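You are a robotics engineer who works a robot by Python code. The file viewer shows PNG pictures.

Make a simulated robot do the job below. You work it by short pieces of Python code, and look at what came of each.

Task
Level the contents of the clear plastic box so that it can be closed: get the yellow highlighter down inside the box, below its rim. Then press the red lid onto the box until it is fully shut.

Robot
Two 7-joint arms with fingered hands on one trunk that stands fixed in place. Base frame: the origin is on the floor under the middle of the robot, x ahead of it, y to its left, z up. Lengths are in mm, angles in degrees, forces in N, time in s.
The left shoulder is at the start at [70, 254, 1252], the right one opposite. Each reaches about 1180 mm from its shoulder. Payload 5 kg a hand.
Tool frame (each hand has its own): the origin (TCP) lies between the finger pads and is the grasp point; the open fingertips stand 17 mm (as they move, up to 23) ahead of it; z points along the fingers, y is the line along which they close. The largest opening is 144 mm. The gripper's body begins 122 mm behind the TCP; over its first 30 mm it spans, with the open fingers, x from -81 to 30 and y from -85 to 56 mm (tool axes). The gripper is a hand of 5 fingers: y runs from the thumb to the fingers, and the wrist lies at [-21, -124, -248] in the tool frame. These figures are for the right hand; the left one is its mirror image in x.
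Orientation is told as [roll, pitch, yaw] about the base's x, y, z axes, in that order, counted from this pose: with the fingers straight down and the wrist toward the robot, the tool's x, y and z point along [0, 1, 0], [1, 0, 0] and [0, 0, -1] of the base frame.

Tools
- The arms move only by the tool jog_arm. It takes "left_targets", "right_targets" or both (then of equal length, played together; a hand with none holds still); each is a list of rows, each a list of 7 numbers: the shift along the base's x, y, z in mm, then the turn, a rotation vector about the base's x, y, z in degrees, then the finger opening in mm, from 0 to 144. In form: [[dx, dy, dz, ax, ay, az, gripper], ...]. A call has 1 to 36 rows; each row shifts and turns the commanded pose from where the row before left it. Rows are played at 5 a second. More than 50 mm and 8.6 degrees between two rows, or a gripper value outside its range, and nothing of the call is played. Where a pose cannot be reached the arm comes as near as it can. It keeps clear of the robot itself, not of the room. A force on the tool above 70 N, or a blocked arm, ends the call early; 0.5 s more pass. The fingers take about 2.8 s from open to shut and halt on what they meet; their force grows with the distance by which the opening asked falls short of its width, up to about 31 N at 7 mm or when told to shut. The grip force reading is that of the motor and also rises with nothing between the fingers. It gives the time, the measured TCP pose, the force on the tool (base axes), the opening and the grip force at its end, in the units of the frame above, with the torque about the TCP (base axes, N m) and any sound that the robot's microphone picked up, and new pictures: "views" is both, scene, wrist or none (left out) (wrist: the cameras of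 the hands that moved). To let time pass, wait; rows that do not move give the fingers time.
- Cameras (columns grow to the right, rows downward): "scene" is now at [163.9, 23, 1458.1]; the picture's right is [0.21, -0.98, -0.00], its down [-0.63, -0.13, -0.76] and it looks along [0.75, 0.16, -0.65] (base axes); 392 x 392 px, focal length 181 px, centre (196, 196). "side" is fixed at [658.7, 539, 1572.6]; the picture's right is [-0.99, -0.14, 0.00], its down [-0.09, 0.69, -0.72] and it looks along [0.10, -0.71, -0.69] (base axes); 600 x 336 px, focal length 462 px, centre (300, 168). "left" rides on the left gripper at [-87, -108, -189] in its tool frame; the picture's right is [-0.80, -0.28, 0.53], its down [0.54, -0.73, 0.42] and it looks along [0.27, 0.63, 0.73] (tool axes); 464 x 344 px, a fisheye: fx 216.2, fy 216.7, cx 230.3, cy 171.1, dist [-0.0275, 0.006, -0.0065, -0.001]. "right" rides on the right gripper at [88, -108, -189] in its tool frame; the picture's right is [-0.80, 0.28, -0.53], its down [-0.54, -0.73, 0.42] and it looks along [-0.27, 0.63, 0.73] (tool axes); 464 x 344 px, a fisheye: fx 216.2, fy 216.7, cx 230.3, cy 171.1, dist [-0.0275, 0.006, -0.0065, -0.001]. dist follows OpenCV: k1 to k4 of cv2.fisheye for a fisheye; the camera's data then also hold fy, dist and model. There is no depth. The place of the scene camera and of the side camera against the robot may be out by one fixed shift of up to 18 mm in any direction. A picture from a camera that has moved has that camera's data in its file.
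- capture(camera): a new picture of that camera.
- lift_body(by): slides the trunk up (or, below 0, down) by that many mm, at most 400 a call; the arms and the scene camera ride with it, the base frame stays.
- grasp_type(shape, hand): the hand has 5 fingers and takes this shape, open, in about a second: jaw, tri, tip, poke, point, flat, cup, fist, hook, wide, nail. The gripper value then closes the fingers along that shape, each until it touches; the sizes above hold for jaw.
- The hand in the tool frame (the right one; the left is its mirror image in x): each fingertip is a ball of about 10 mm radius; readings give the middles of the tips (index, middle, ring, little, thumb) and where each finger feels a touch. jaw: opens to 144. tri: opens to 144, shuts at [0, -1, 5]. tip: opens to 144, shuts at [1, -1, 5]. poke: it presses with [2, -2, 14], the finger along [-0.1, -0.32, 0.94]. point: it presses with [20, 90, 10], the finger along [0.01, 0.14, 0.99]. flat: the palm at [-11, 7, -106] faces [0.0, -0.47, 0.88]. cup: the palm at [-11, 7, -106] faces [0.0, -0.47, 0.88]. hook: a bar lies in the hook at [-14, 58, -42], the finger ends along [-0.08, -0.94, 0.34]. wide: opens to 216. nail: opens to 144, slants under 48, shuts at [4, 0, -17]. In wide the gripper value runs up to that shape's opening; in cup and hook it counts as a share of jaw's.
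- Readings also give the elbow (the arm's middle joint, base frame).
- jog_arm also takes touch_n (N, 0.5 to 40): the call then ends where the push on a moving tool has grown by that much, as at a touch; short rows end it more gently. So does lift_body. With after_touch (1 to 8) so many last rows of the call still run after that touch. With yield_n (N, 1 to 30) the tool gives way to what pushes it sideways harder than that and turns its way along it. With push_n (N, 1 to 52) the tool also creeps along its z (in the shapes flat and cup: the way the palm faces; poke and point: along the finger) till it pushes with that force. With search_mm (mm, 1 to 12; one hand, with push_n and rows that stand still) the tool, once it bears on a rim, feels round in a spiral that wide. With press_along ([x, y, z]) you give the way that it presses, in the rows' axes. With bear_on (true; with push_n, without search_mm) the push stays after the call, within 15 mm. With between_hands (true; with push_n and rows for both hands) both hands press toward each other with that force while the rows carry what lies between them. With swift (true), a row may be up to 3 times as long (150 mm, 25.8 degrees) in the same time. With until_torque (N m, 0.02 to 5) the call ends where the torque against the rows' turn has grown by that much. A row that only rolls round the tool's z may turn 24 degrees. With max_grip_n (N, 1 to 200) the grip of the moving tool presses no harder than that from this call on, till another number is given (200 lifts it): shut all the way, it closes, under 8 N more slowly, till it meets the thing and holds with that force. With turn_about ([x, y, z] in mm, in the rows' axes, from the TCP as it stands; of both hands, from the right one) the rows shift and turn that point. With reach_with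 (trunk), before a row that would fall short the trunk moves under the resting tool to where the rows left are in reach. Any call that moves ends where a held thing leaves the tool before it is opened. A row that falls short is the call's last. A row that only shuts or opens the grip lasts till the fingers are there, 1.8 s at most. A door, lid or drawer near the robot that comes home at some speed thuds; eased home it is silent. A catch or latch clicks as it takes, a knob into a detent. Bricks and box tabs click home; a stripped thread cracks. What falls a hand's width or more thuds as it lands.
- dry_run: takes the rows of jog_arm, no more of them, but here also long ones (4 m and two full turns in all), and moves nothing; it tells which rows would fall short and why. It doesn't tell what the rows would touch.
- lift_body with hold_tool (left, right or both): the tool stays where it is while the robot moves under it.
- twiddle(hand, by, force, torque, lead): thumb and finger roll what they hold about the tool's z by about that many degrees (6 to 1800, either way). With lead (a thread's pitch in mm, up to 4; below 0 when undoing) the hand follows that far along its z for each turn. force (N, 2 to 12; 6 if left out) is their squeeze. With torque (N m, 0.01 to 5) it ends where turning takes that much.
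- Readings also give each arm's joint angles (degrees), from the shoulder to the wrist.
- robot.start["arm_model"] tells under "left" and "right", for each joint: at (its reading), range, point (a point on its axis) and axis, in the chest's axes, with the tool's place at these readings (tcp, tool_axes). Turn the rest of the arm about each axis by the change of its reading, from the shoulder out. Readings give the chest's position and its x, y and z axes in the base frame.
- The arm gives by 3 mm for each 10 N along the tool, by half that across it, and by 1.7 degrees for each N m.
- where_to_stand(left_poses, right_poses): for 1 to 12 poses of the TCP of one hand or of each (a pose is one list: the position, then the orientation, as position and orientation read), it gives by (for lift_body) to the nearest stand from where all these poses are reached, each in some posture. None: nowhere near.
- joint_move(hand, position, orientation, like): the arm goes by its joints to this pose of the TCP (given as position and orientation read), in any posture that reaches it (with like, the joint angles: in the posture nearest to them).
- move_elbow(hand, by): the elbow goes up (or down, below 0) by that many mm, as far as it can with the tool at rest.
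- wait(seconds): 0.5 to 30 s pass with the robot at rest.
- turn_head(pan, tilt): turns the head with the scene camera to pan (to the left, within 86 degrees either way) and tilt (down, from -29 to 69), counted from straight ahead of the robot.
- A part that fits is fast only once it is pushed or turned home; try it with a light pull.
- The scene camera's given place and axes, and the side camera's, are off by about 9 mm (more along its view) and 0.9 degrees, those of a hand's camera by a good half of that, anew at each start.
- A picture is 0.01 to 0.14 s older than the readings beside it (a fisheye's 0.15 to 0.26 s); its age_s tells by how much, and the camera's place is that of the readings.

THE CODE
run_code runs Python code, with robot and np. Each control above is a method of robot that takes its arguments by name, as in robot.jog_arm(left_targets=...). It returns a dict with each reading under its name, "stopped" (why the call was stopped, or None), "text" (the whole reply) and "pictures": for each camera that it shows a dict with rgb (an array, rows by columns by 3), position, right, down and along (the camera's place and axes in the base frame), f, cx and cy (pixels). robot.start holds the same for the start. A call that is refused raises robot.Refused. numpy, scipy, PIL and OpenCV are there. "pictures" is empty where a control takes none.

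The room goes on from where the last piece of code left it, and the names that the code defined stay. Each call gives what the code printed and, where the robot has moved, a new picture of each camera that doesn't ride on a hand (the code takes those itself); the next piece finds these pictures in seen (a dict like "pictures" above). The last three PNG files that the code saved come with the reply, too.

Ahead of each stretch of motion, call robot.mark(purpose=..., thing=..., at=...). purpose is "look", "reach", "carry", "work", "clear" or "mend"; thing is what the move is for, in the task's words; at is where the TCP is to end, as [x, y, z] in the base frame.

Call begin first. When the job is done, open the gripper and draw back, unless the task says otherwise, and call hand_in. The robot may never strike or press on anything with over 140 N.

Request:
begin()

```text
The code runs in /workdir/runs/start0.
time_s: 0.0
left_position: [628.8, 362.0, 1070.8]
left_orientation: [0.0, 0.2, -0.1]
left_wrist_force: [1.0, -0.3, -0.2]
left_moment: [0.0, 0.02, -0.05]
left_grip_width: 143.6
left_gripper_force: 0.0
left_shape: jaw
left_fingertips: [[-9.0, 80.9, 5.6], [16.3, 82.5, 5.8], [39.1, 82.1, 0.4], [61.4, 80.0, -27.6], [-0.3, -82.6, 3.3]]
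left_joint angles: [36.3, 51.2, -10.6, 128.8, 52.3, -105.6, 36.9]
left_elbow: [277.2, 614.8, 1033.3]
right_position: [731.5, -236.2, 1091.0]
right_orientation: [-0.1, 0.1, 0.0]
right_wrist_force: [0.9, 0.0, 0.7]
right_moment: [-0.03, -0.01, 0.03]
right_grip_width: 143.7
right_gripper_force: 0.0
right_shape: jaw
right_fingertips: [[8.8, 81.2, 4.6], [-15.6, 82.2, 5.9], [-39.3, 82.8, -0.1], [-61.3, 79.9, -25.7], [0.7, -83.1, 3.5]]
right_joint angles: [62.2, 43.7, -41.7, 115.9, 49.7, -101.2, 48.5]
right_elbow: [393.1, -561.1, 1109.8]
trunk travel left (down, up): [-350.0, 590.0]
chest position: [6.8, 0.2, 1252.1]
chest axes: [[1.0, -0.0002, -0.0052], [0.0002, 1.0, -0.0005], [0.0052, 0.0005, 1.0]]
head pan, tilt: [11.9, 39.9]
at 0 s; pictures: scene, side
```

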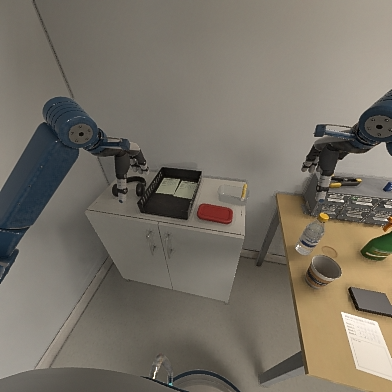

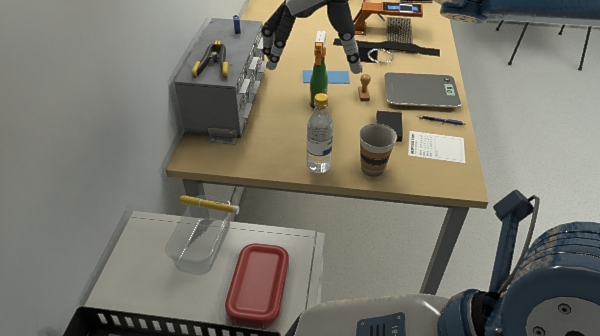

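```python
from PIL import Image
import cv2, json
print(robot.start.keys())
print(robot.start['arm_model'])
P={}
for c in ['scene','side','left','right']:
    r=robot.capture(camera=c)
    P[c]=r['pictures'][c]
    print(c,{k:v for k,v in P[c].items() if k!='rgb'})
def crop(p,box,s,name):
    im=Image.fromarray(p['rgb']).crop(box)
    im=im.resize((im.width*s,im.height*s),Image.BICUBIC); im.save(name)
crop(P['side'],(140,170,340,336),5,'side.png')
crop(P['scene'],(170,155,270,245),10,'scene.png')
Image.fromarray(np.hstack([P['left']['rgb'],P['right']['rgb']])).resize((1856,688),Image.BICUBIC).save('hands.png')
```

```text
dict_keys(['stopped', 'text', 'time_s', 'left_position', 'left_orientation', 'left_wrist_force', 'left_moment', 'left_grip_width', 'left_gripper_force', 'left_shape', 'left_fingertips', 'left_joint angles', 'left_elbow', 'right_position', 'right_orientation', 'right_wrist_force', 'right_moment', 'right_grip_width', 'right_gripper_force', 'right_shape', 'right_fingertips', 'right_joint angles', 'right_elbow', 'trunk travel left (down, up)', 'chest position', 'chest axes', 'head pan, tilt', 'pictures', 'arm_model'])
{'left': {'at': [36.29, 51.16, -10.58, 128.82, 52.34, -105.63, 36.89], 'range': [[-66.0, 170.0], [-23.0, 147.0], [-147.0, 147.0], [2.0, 144.0], [-164.0, 164.0], [-115.0, 115.0], [-172.0, 172.0]], 'point': [[63.5, 171.1, 0.9], [63.5, 253.1, 0.9], [116.0, 362.5, -69.8], [269.2, 613.7, -218.0], [360.5, 552.5, -127.1], [491.8, 382.7, 73.4], [525.3, 382.7, 29.8]], 'axis': [[0.0, -1.0, -0.0005], [0.803, -0.0003, 0.596], [-0.3738, -0.7792, 0.5032], [0.309, -0.6161, -0.7245], [-0.447, 0.5783, -0.6824], [-0.4758, -0.7998, -0.3661], [-0.6091, -0.0007, 0.7931]], 'slides': [False, False, False, False, False, False, False], 'tcp': [618.4, 361.6, -173.7], 'tool_axes':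 [[-0.0004, 1.0, 0.0006], [1.0, 0.0004, 0.0092], [0.0092, 0.0006, -1.0]]}, 'right': {'at': [62.17, 43.72, -41.7, 115.9, 49.72, -101.21, 48.48], 'range': [[-66.0, 170.0], [-23.0, 147.0], [-147.0, 147.0], [2.0, 144.0], [-164.0, 164.0], [-115.0, 115.0], [-172.0, 172.0]], 'point': [[63.5, -172.3, 0.7], [63.5, -254.3, 0.6], [153.5, -351.4, -46.3], [389.9, -560.8, -140.0], [476.6, -473.8, -67.6], [593.4, -258.2, 94.2], [626.9, -258.2, 50.5]], 'axis': [[0.0, -1.0, -0.0005], [-0.4623, 0.0004, -0.8867], [0.6408, -0.691, -0.3344], [-0.1501, -0.54, 0.8282], [0.3974, 0.7341, 0.5506], [0.5935, -0.6633, 0.4558], [0.6092, 0.0001, -0.793]], 'slides': [False, False, False, False, False, False, False], 'tcp': [720.0, -236.8, -152.9], 'tool_axes': [[0.0003, 1.0, 0.0004], [1.0, -0.0003, 0.0093], [0.0093, 0.0004, -1.0]]}}
scene {'position': array([ 163.9,   23. , 1458.1]), 'right': array([ 2.055e-01, -9.786e-01, -6.000e-04]), 'down': array([-0.6321, -0.1323, -0.7635]), 'along': array([ 0.7471,  0.1573, -0.6458]), 'f': 181.1, 'cx': 196.0, 'cy': 196.0, 'age_s': 0.11}
side {'position': array([ 658.7,  539. , 1572.6]), 'right': array([-0.9906, -0.1368,  0.    ]), 'down': array([-0.0948,  0.6865, -0.7209]), 'along': array([ 0.0986, -0.7141, -0.693 ]), 'f': 461.6, 'cx': 300.0, 'cy': 168.0, 'age_s': 0.107}
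left {'position': array([ 521.2,  274.5, 1260.7]), 'right': array([-0.285 , -0.7967, -0.533 ]), 'down': array([-0.7262,  0.5424, -0.4225]), 'along': array([ 0.6256,  0.2666, -0.7331]), 'f': 216.2, 'cx': 230.3, 'cy': 171.1, 'fy': 216.7, 'dist': array([-0.0275,  0.006 , -0.0065, -0.001 ]), 'model': 'fisheye', 'age_s': 0.197}
right {'position': array([ 624.7, -148.1, 1280.5]), 'right': array([ 0.2844, -0.7965,  0.5335]), 'down': array([-0.7261, -0.5423, -0.4227]), 'along': array([ 0.626 , -0.2672, -0.7327]), 'f': 216.2, 'cx': 230.3, 'cy': 171.1, 'fy': 216.7, 'dist': array([-0.0275,  0.006 , -0.0065, -0.001 ]), 'model': 'fisheye', 'age_s': 0.23}
at 0 s; pictures: side.png, scene.png, hands.png
```

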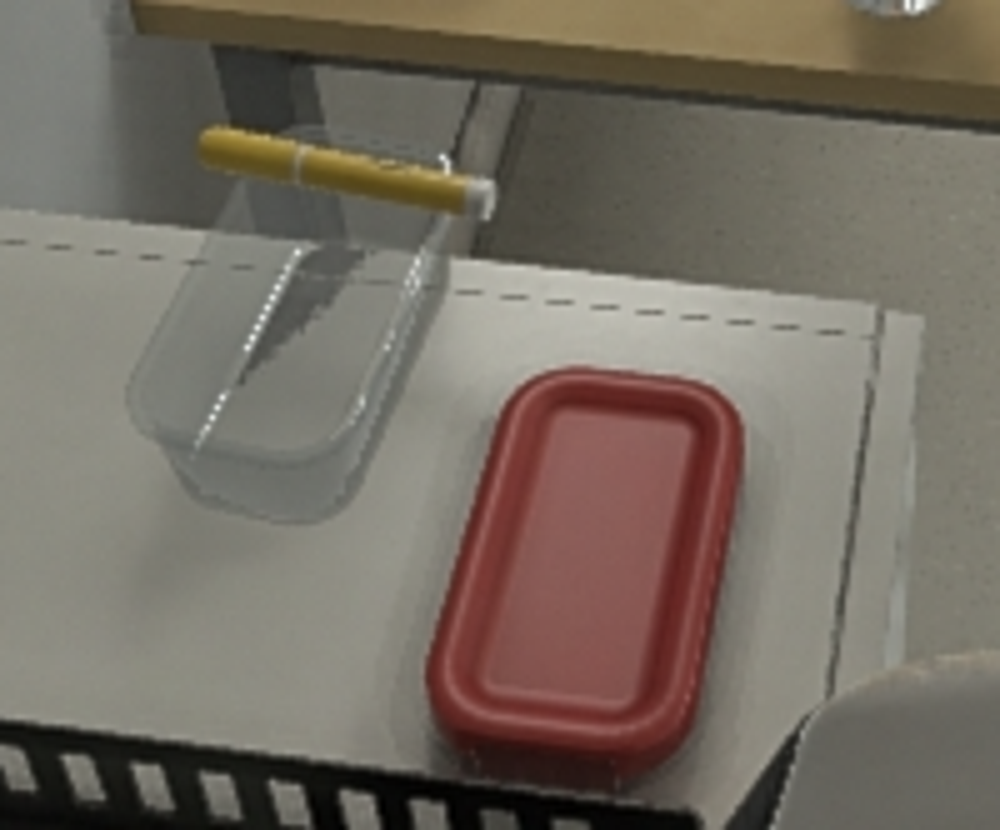

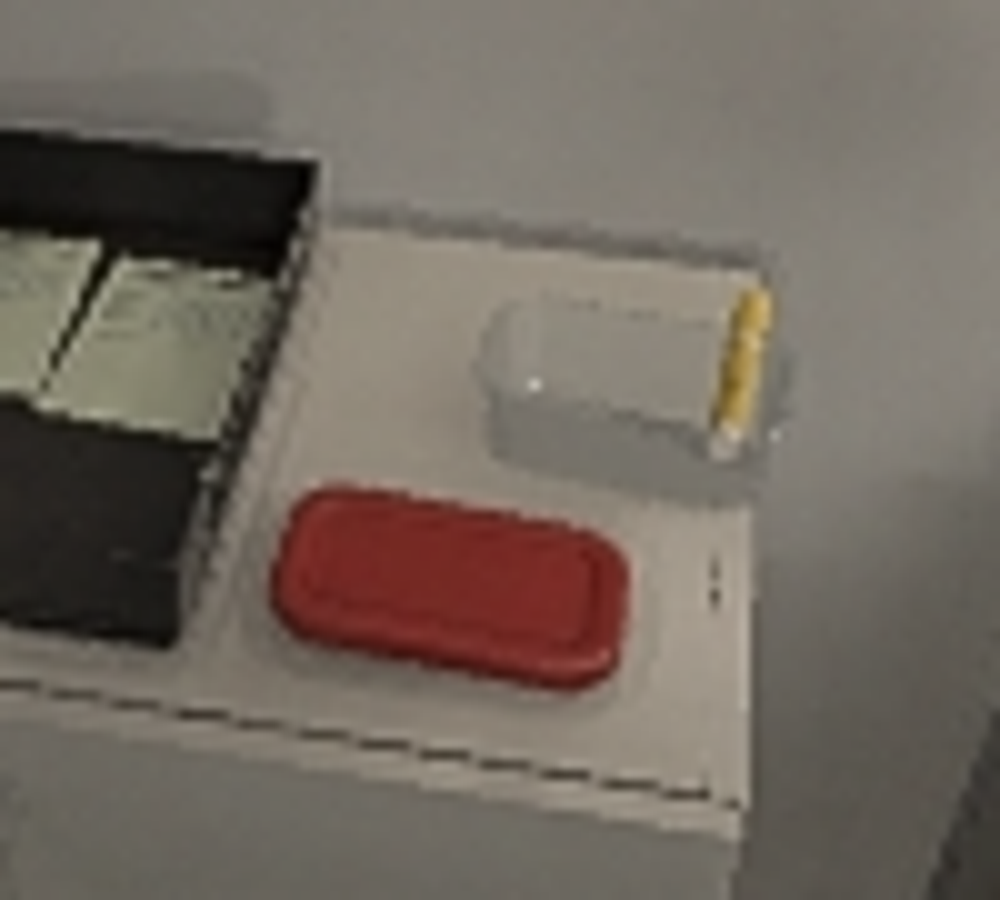

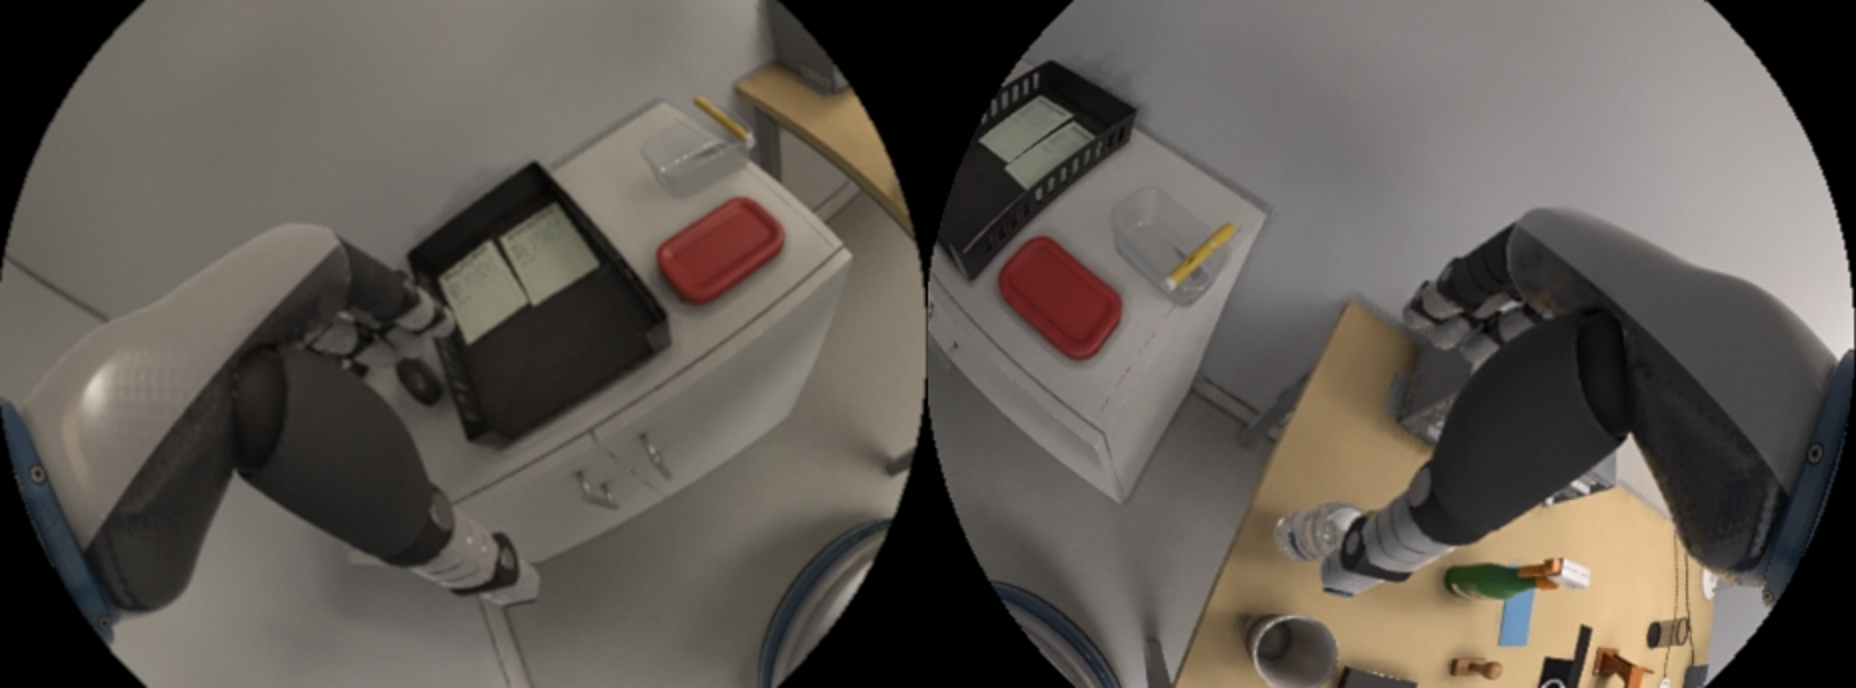

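```python
def avg(c,n=6):
    ims=[]
    for i in range(n):
        p=robot.capture(camera=c)['pictures'][c]; ims.append(p['rgb'].astype(float))
    p=dict(p); p['rgb']=np.clip(np.mean(ims,0),0,255).astype(np.uint8); return p
for c in P: P[c]=avg(c)
P0=dict(P)
from PIL import ImageDraw
def crop(p,box,s,name=None,grid=10,gain=1.0,pts=None,lines=None):
    a=np.clip(p['rgb'].astype(float)*gain,0,255).astype(np.uint8)
    im=Image.fromarray(a).crop(box)
    im=im.resize((im.width*s,im.height*s),Image.BICUBIC)
    d=ImageDraw.Draw(im)
    if grid:
        for x in range((box[0]//grid+1)*grid,box[2],grid):
            X=(x-box[0])*s; d.line([X,0,X,8],fill=(0,255,255)); d.text((X+2,8),str(x),fill=(0,255,255))
        for y in range((box[1]//grid+1)*grid,box[3],grid):
            Y=(y-box[1])*s; d.line([0,Y,8,Y],fill=(0,255,255)); d.text((10,Y-4),str(y),fill=(0,255,255))
    if pts is not None:
        for (u,v) in pts:
            X=(u-box[0])*s;Y=(v-box[1])*s; d.ellipse([X-2,Y-2,X+2,Y+2],outline=(0,255,0))
    if lines is not None:
        for L,col in lines:
            d.line([((u-box[0])*s,(v-box[1])*s) for u,v in L],fill=col)
    if name: im.save(name)
    return im
crop(P['side'],(150,180,310,336),7,'side.png',gain=1.3)
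crop(P['left'],(310,35,435,165),8,'l.png',gain=1.3)
crop(P['right'],(25,80,180,190),8,'r.png',gain=1.3)
```

```text
at 0 s; pictures: side.png, l.png, r.png
```

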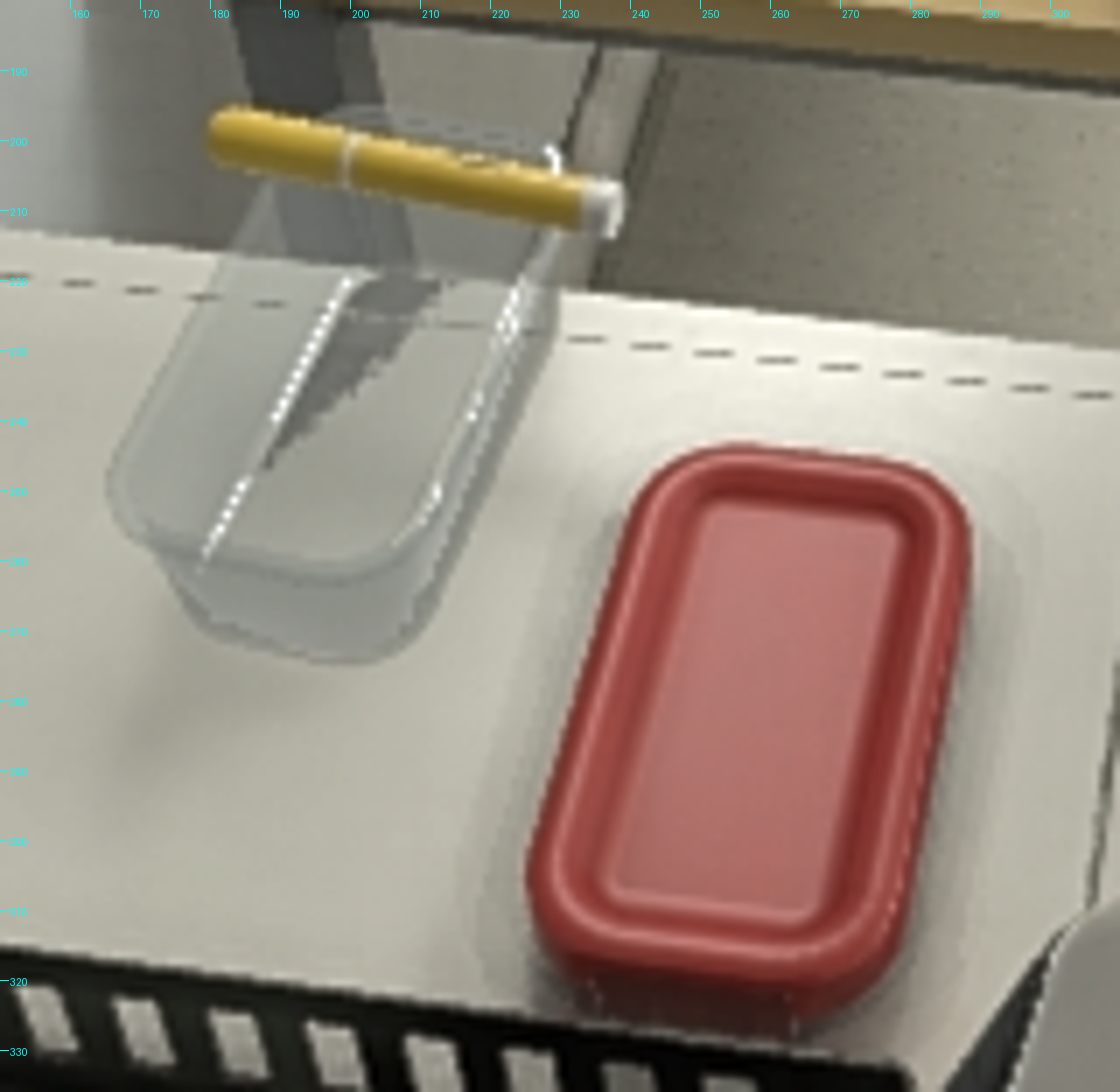

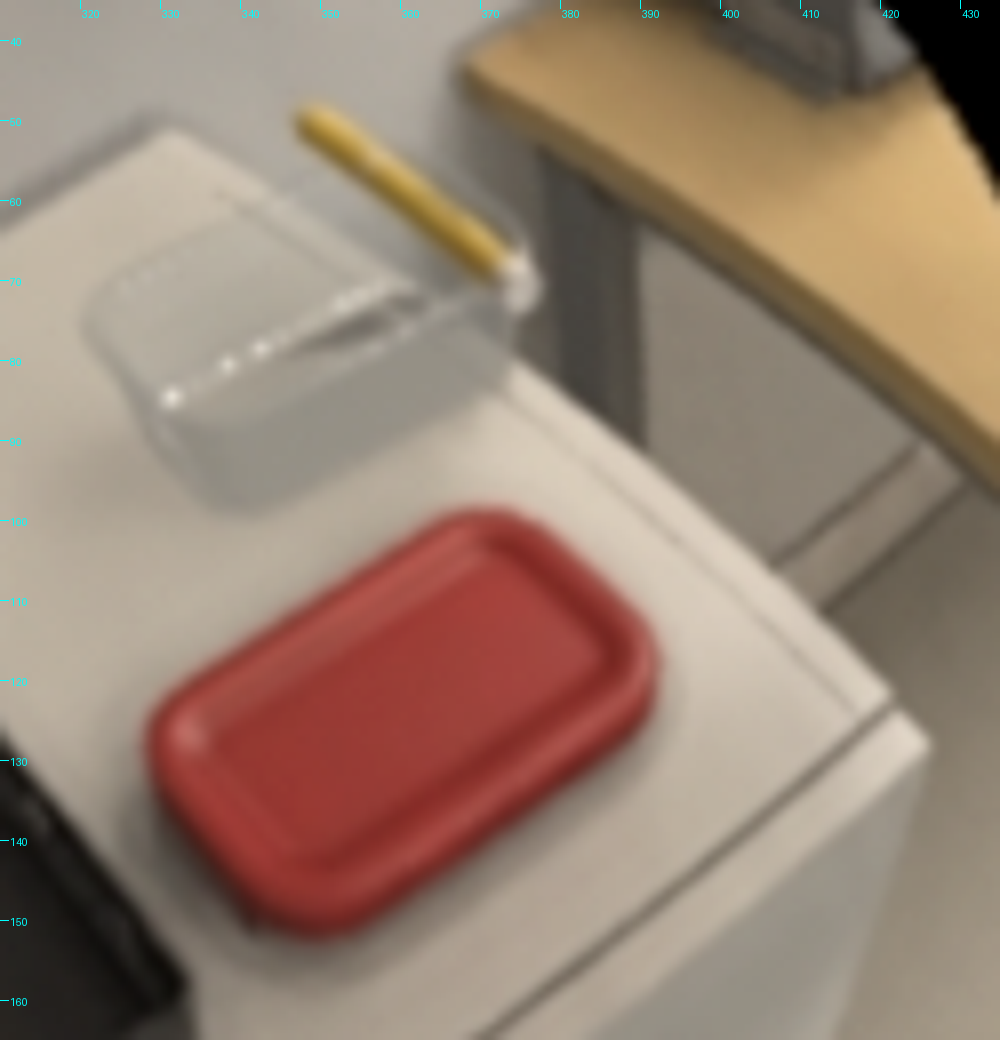

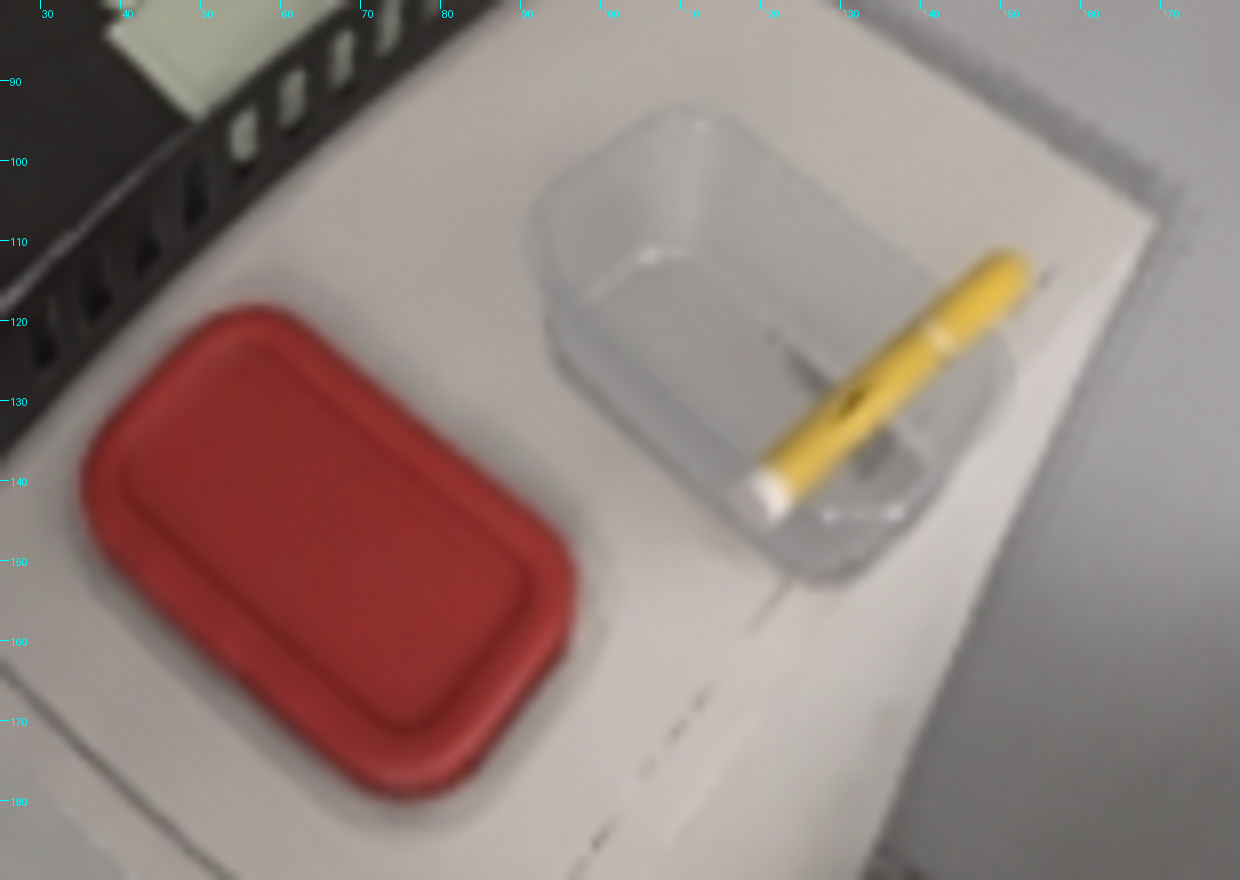

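```python
from scipy.optimize import least_squares
from scipy.spatial.transform import Rotation as Rot
np.set_printoptions(precision=1,suppress=True)
def camR(p):
    M=np.array([p['right'],p['down'],p['along']]); U,S,Vt=np.linalg.svd(M); return U@Vt
def proj(p,X):
    X=np.atleast_2d(X).astype(float); c=(X-p['position'])@camR(p).T
    if p.get('model')=='fisheye':
        r=np.hypot(c[:,0],c[:,1]); th=np.arctan2(r,c[:,2]); k=p['dist']
        td=th*(1+k[0]*th**2+k[1]*th**4+k[2]*th**6+k[3]*th**8)
        return np.c_[p['cx']+p['f']*td*c[:,0]/r,p['cy']+p['fy']*td*c[:,1]/r]
    return np.c_[p['cx']+p['f']*c[:,0]/c[:,2],p['cy']+p['f']*c[:,1]/c[:,2]]
def ray(p,uv):
    u,v=uv
    if p.get('model')=='fisheye':
        a=(u-p['cx'])/p['f'];b=(v-p['cy'])/p['fy'];td=np.hypot(a,b);th=td;k=p['dist']
        for i in range(30): th=td/(1+k[0]*th**2+k[1]*th**4+k[2]*th**6+k[3]*th**8)
        d=np.array([np.sin(th)*a/td,np.sin(th)*b/td,np.cos(th)])
    else:
        d=np.array([(u-p['cx'])/p['f'],(v-p['cy'])/p['f'],1]); d/=np.linalg.norm(d)
    return camR(p).T@d
def onz(p,uv,z):
    d=ray(p,uv); return p['position']+d*(z-p['position'][2])/d[2]
def tri(obs):
    A=np.zeros((3,3));b=np.zeros(3)
    for p,uv in obs:
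        d=ray(p,uv);M=np.eye(3)-np.outer(d,d);A+=M;b+=M@p['position']
    X=np.linalg.solve(A,b)
    return X,[ (proj(p,X)[0]-uv).round(1) for p,uv in obs]
F={
'pen_y':{'side':(180,199),'left':(347.7,49.3),'right':(152.5,112.5),'scene':(245.5,183.8)},
'pen_w':{'side':(238.5,209.8),'left':(376,71.5),'right':(119,143),'scene':(242.2,200.3)},
'ring':{'side':(199.8,202.7),'left':(356.5,55.3),'right':(142.3,122.2)},
'cab_far':{'left':(331,50.8),'right':(169.5,107),'scene':(245.5,182.3)},
'lidc':{'side':(257,281),'left':(361,123.5),'right':(65.5,148.5),'scene':(215.2,213)},
}
for k,o in F.items():
    print(k,*tri([(P[c],uv) for c,uv in o.items()]))
    print('   hands',*tri([(P[c],uv) for c,uv in o.items() if c in('left','right')]))
crop(P['side'],(90,170,350,336),4,'side.png',gain=1.2)
crop(P['right'],(0,20,200,270),5,'r.png',gain=1.3)
crop(P['scene'],(170,155,270,255),10,'scene.png',gain=1.3)
```

```text
pen_y [984.3 -60.2 877.4] [array([ 2.1, -2.1]), array([-0.8, -1. ]), array([3.7, 2.3]), array([-3. ,  0.3])]
   hands [972.9 -52.  885.8] [array([-0.7, -0.7]), array([-0.4,  1. ])]
pen_w [858.8 -48.3 872.5] [array([ 2.7, -0.6]), array([-1.1, -1.3]), array([3.7, 3.9]), array([-2.7, -0.8])]
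   hands [851.  -40.  881.7] [array([-1.3, -1.3]), array([-0.8,  2. ])]
ring [939.  -49.4 879.6] [array([ 2.1, -0.3]), array([-1.8, -0.1]), array([0.8, 0.6])]
   hands [932.3 -49.1 884.7] [array([-0.6, -0.6]), array([-0.4,  0.9])]
cab_far [1092.8  -71.2  816.7] [array([ 1.2, -1. ]), array([2.3, 2.1]), array([-2.5, -0.4])]
   hands [1089.6  -62.3  819.7] [array([-0.3, -0.3]), array([-0.2,  0.5])]
lidc [799.4  72.1 813.3] [array([ 3.1, -0.2]), array([-0.3, -2.5]), array([3.1, 1.5]), array([-2.5, -0.1])]
   hands [793.5  78.5 817.1] [array([-0.7, -0.7]), array([-0.4,  1. ])]
at 0 s; pictures: side.png, r.png, scene.png
```

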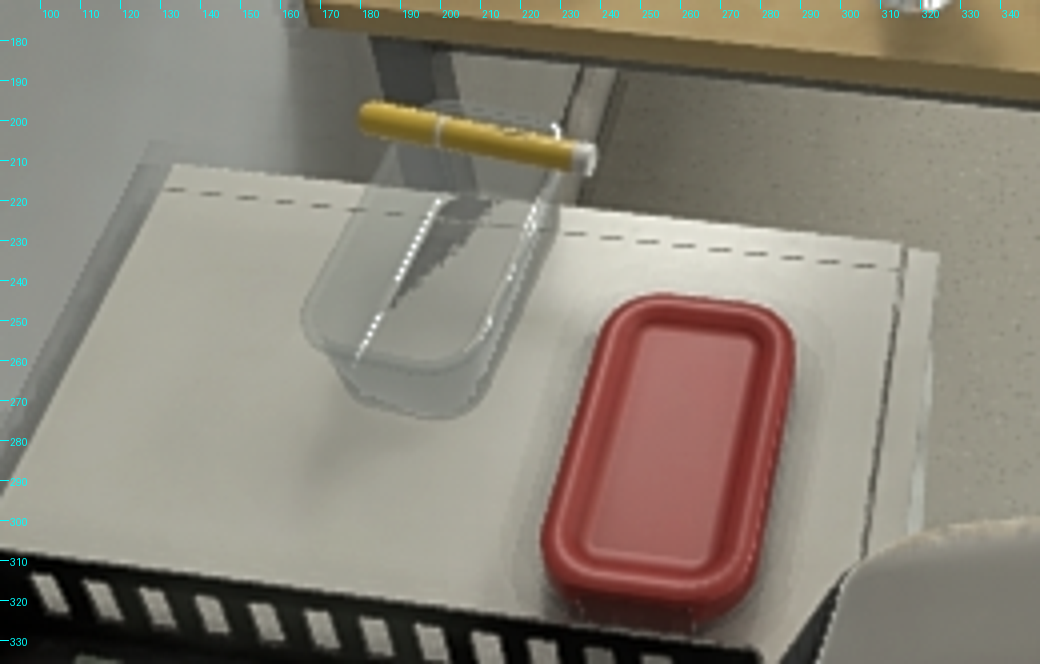

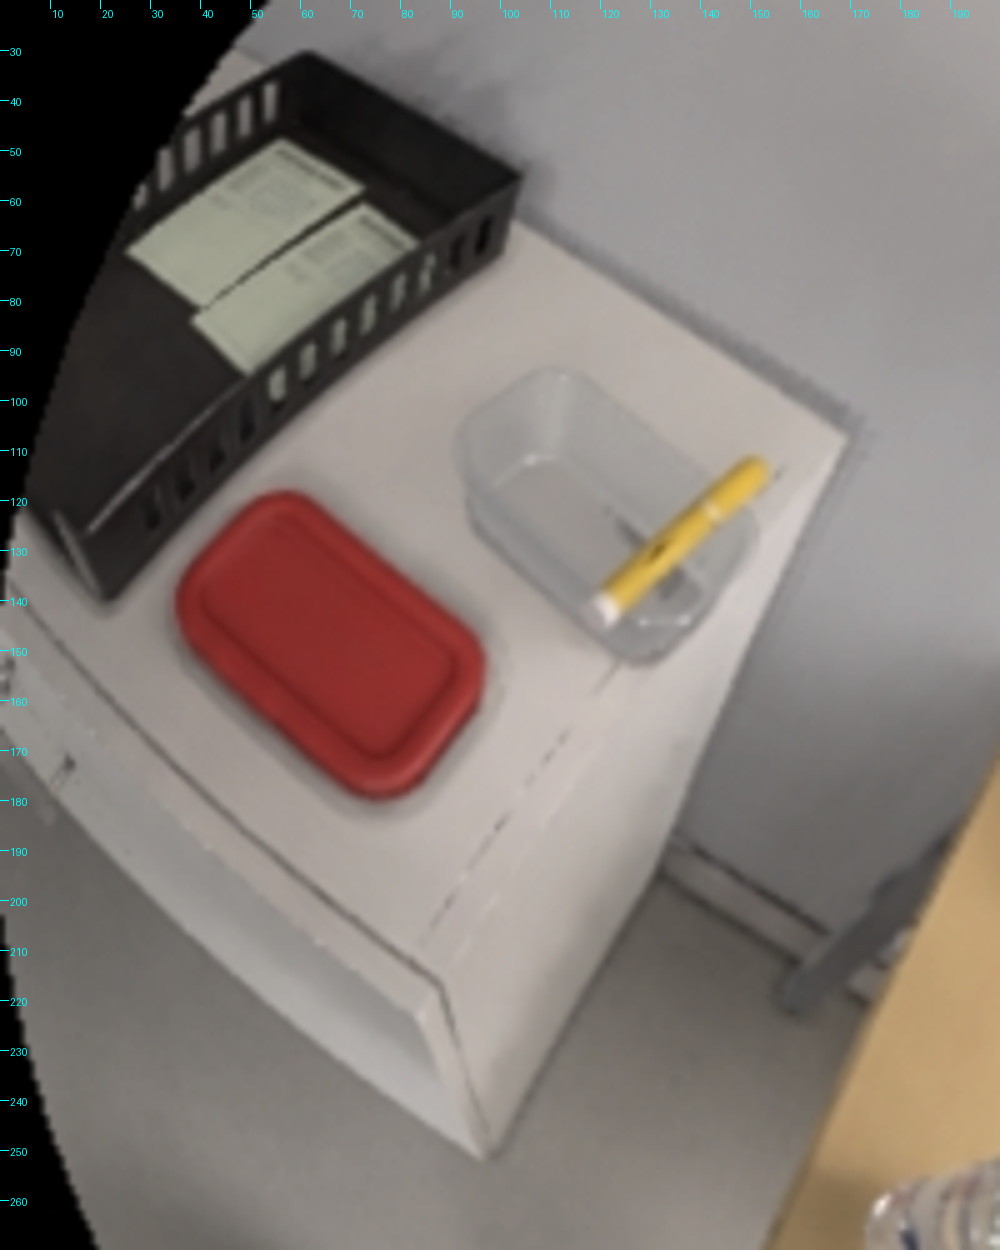

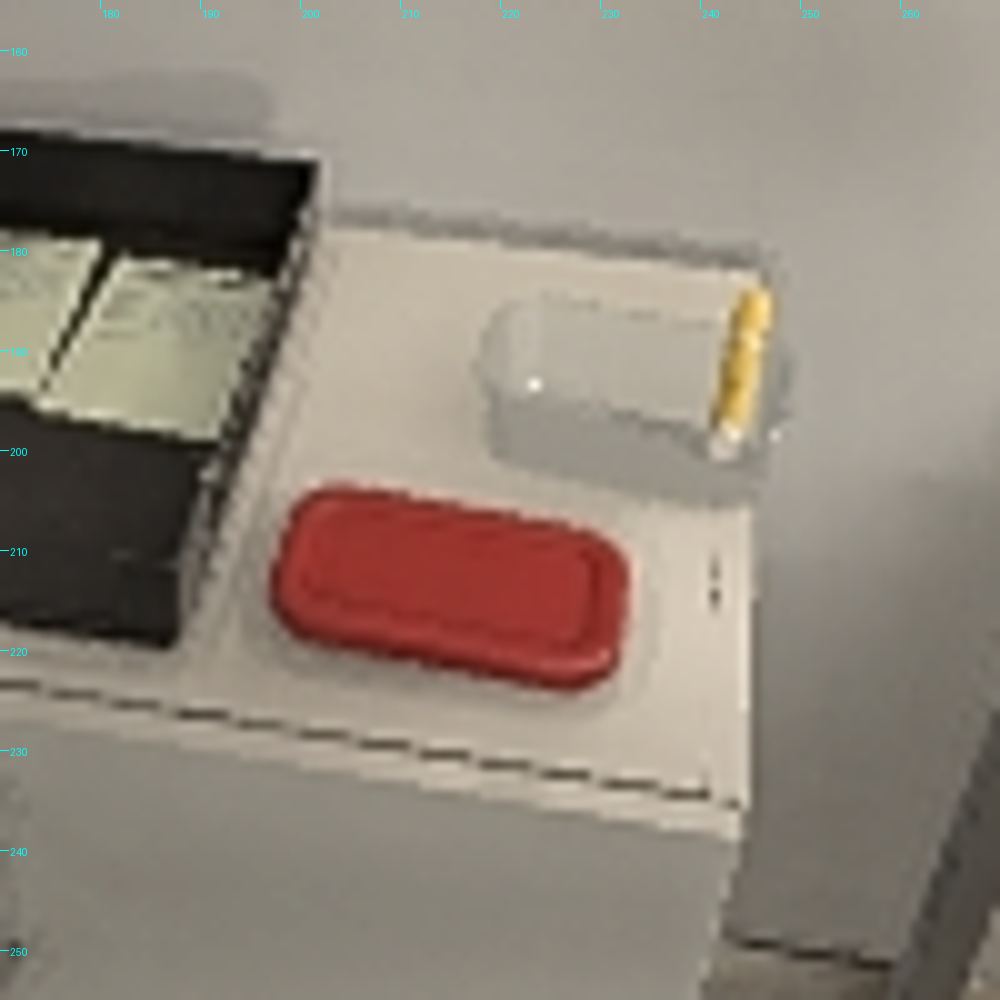

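```python
crop(P['left'],(190,20,440,260),5,'l.png',gain=1.4)
crop(P['scene'],(75,130,255,310),7,'scene.png',gain=1.4)
crop(P['side'],(150,0,500,220),4,'side.png',gain=1.2)
```

```text
at 0 s; pictures: l.png, scene.png, side.png
```

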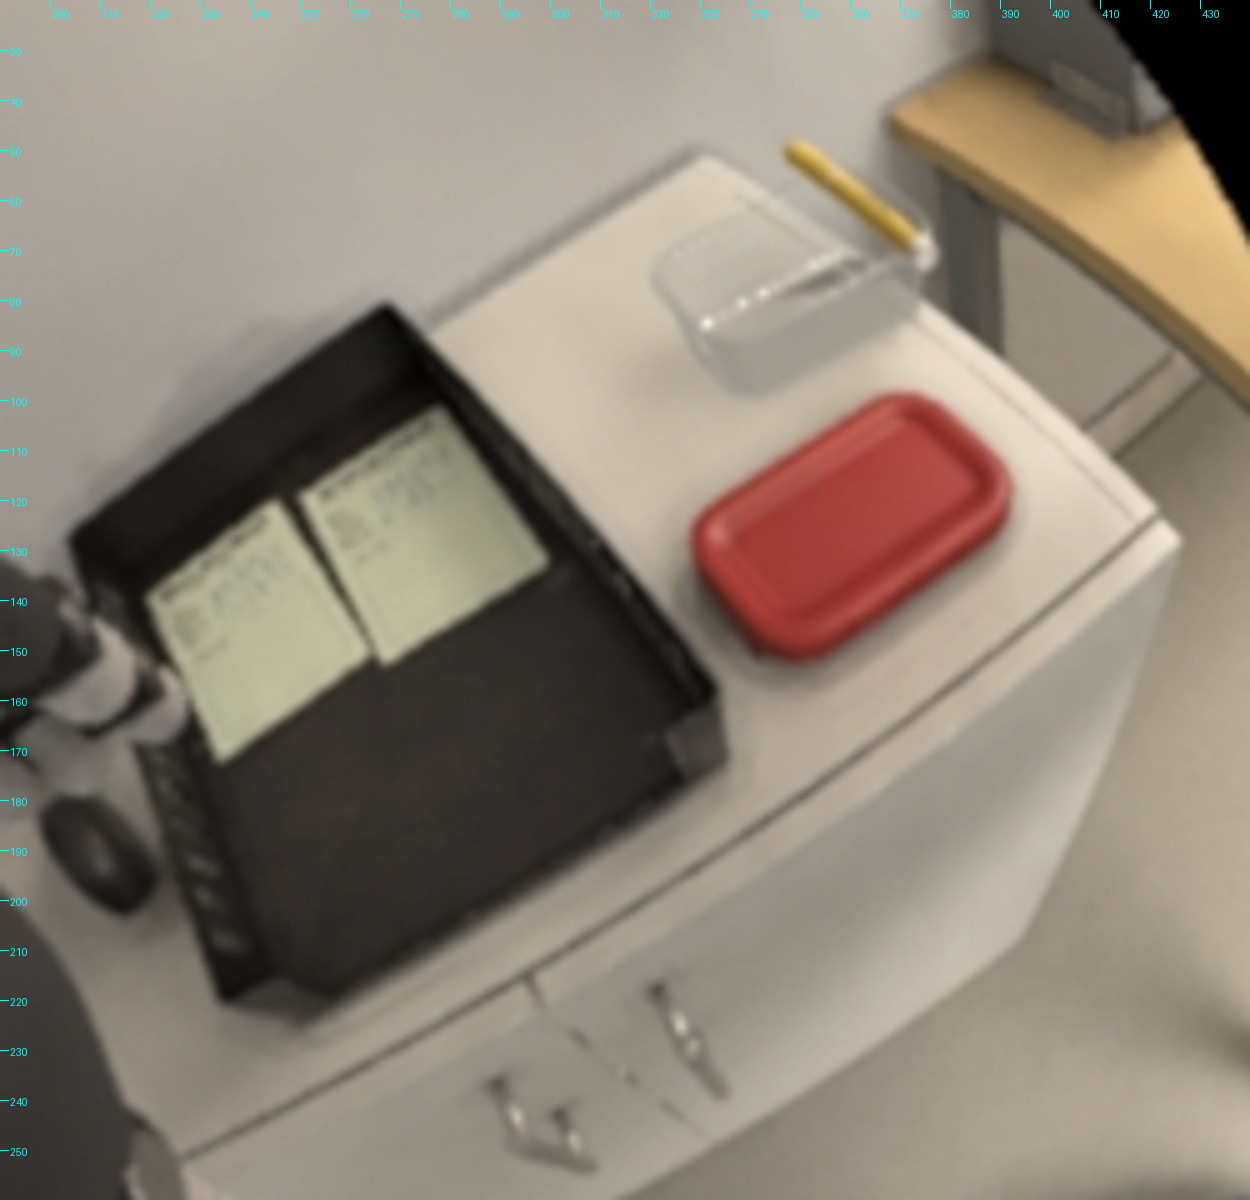

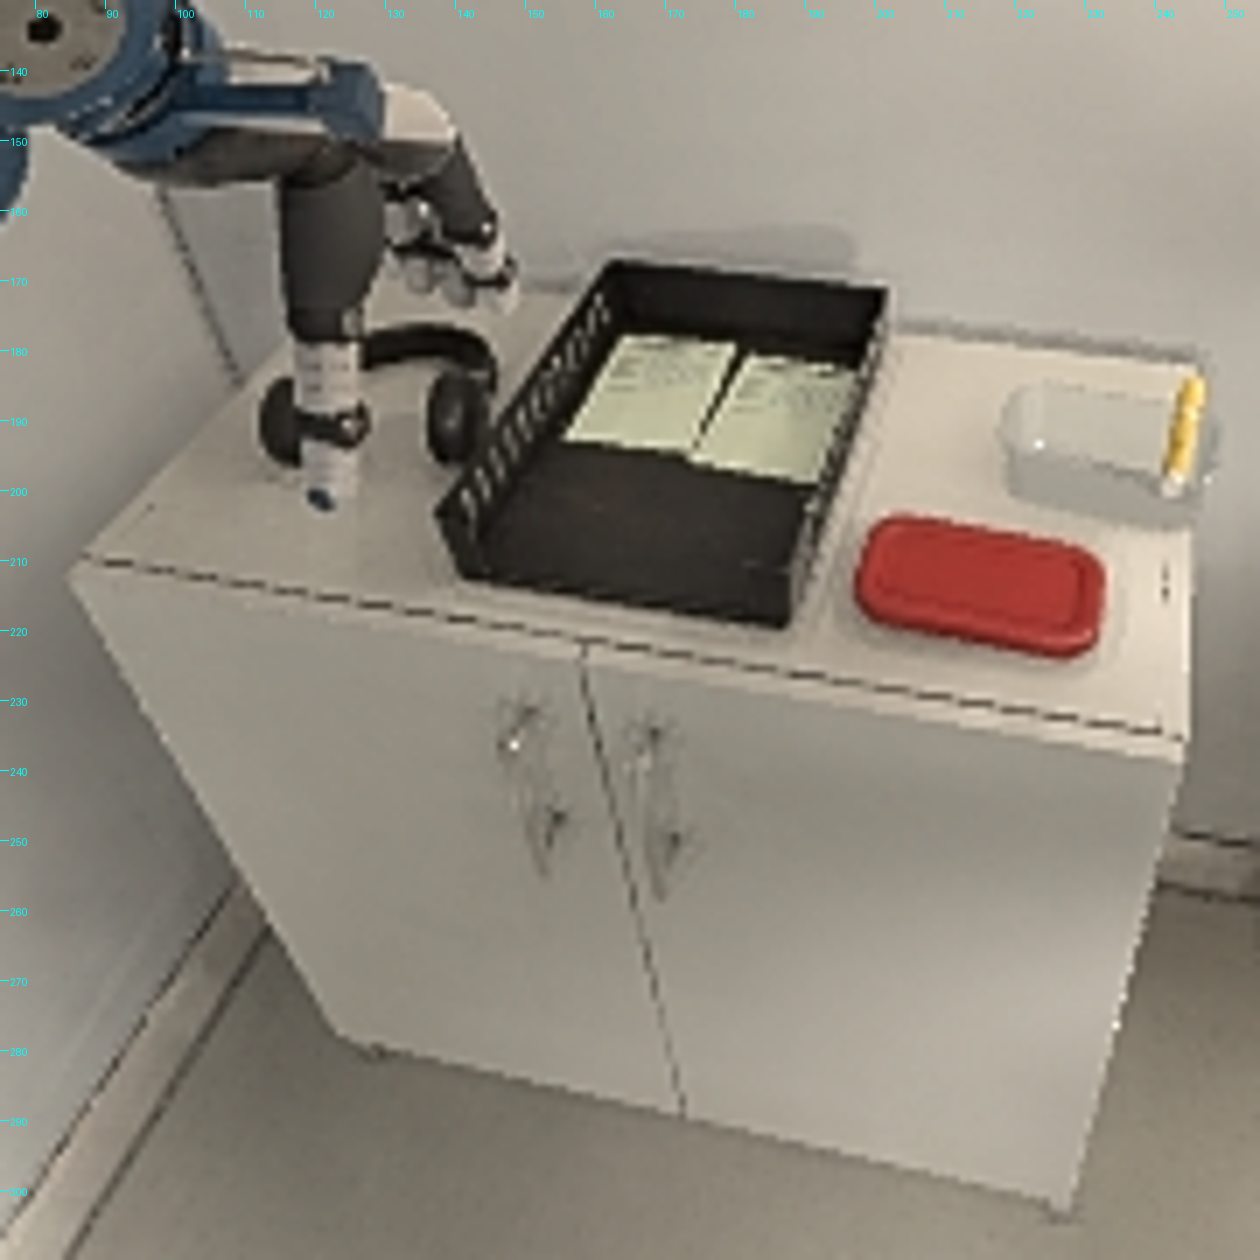

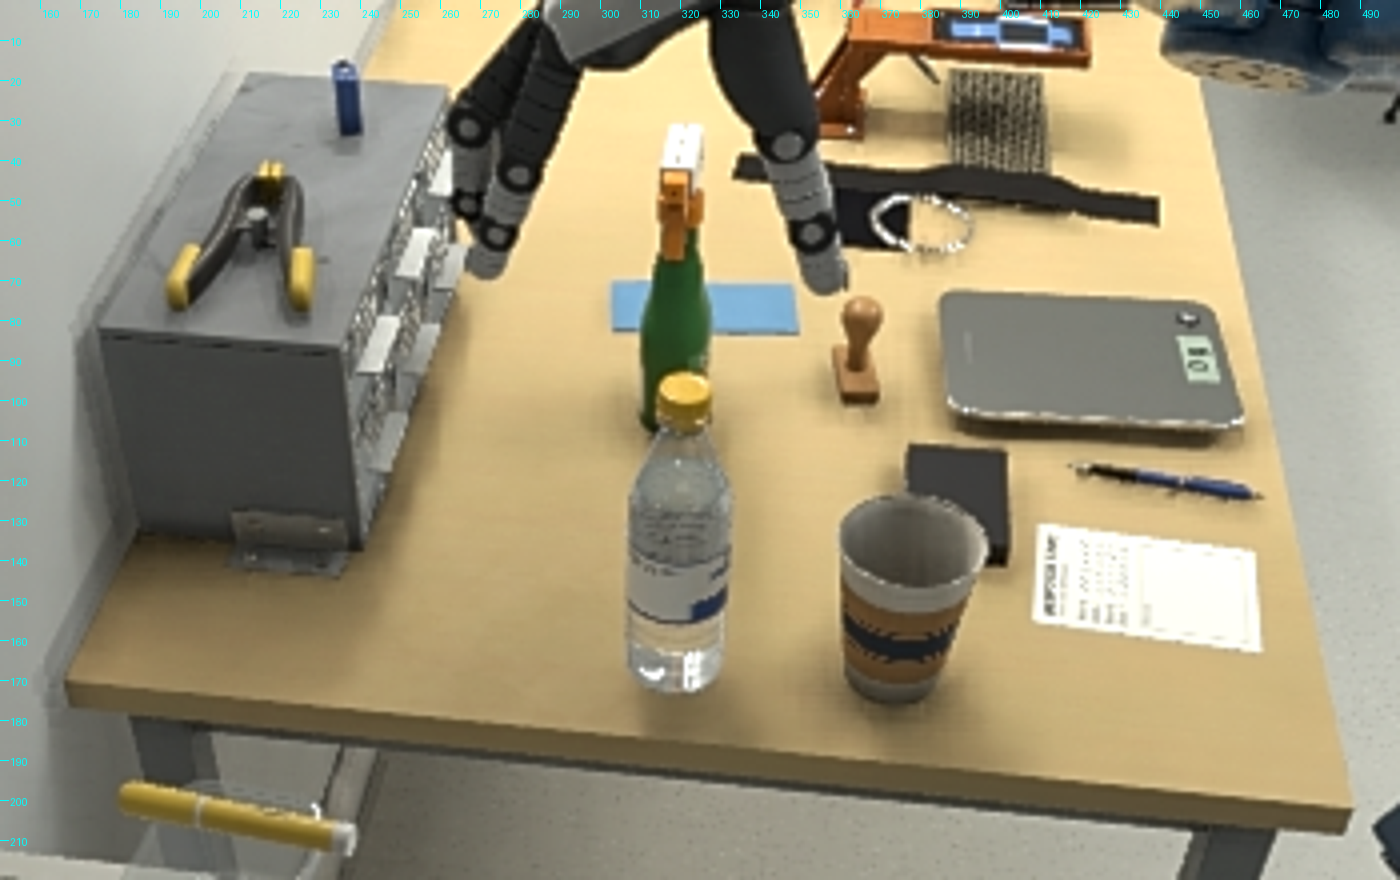

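```python
crop(P['scene'],(262,130,392,330),6,'scene.png',gain=1.2)
crop(P['right'],(120,130,400,344),5,'r.png',gain=1.1)
```

```text
at 0 s; pictures: scene.png, r.png
```

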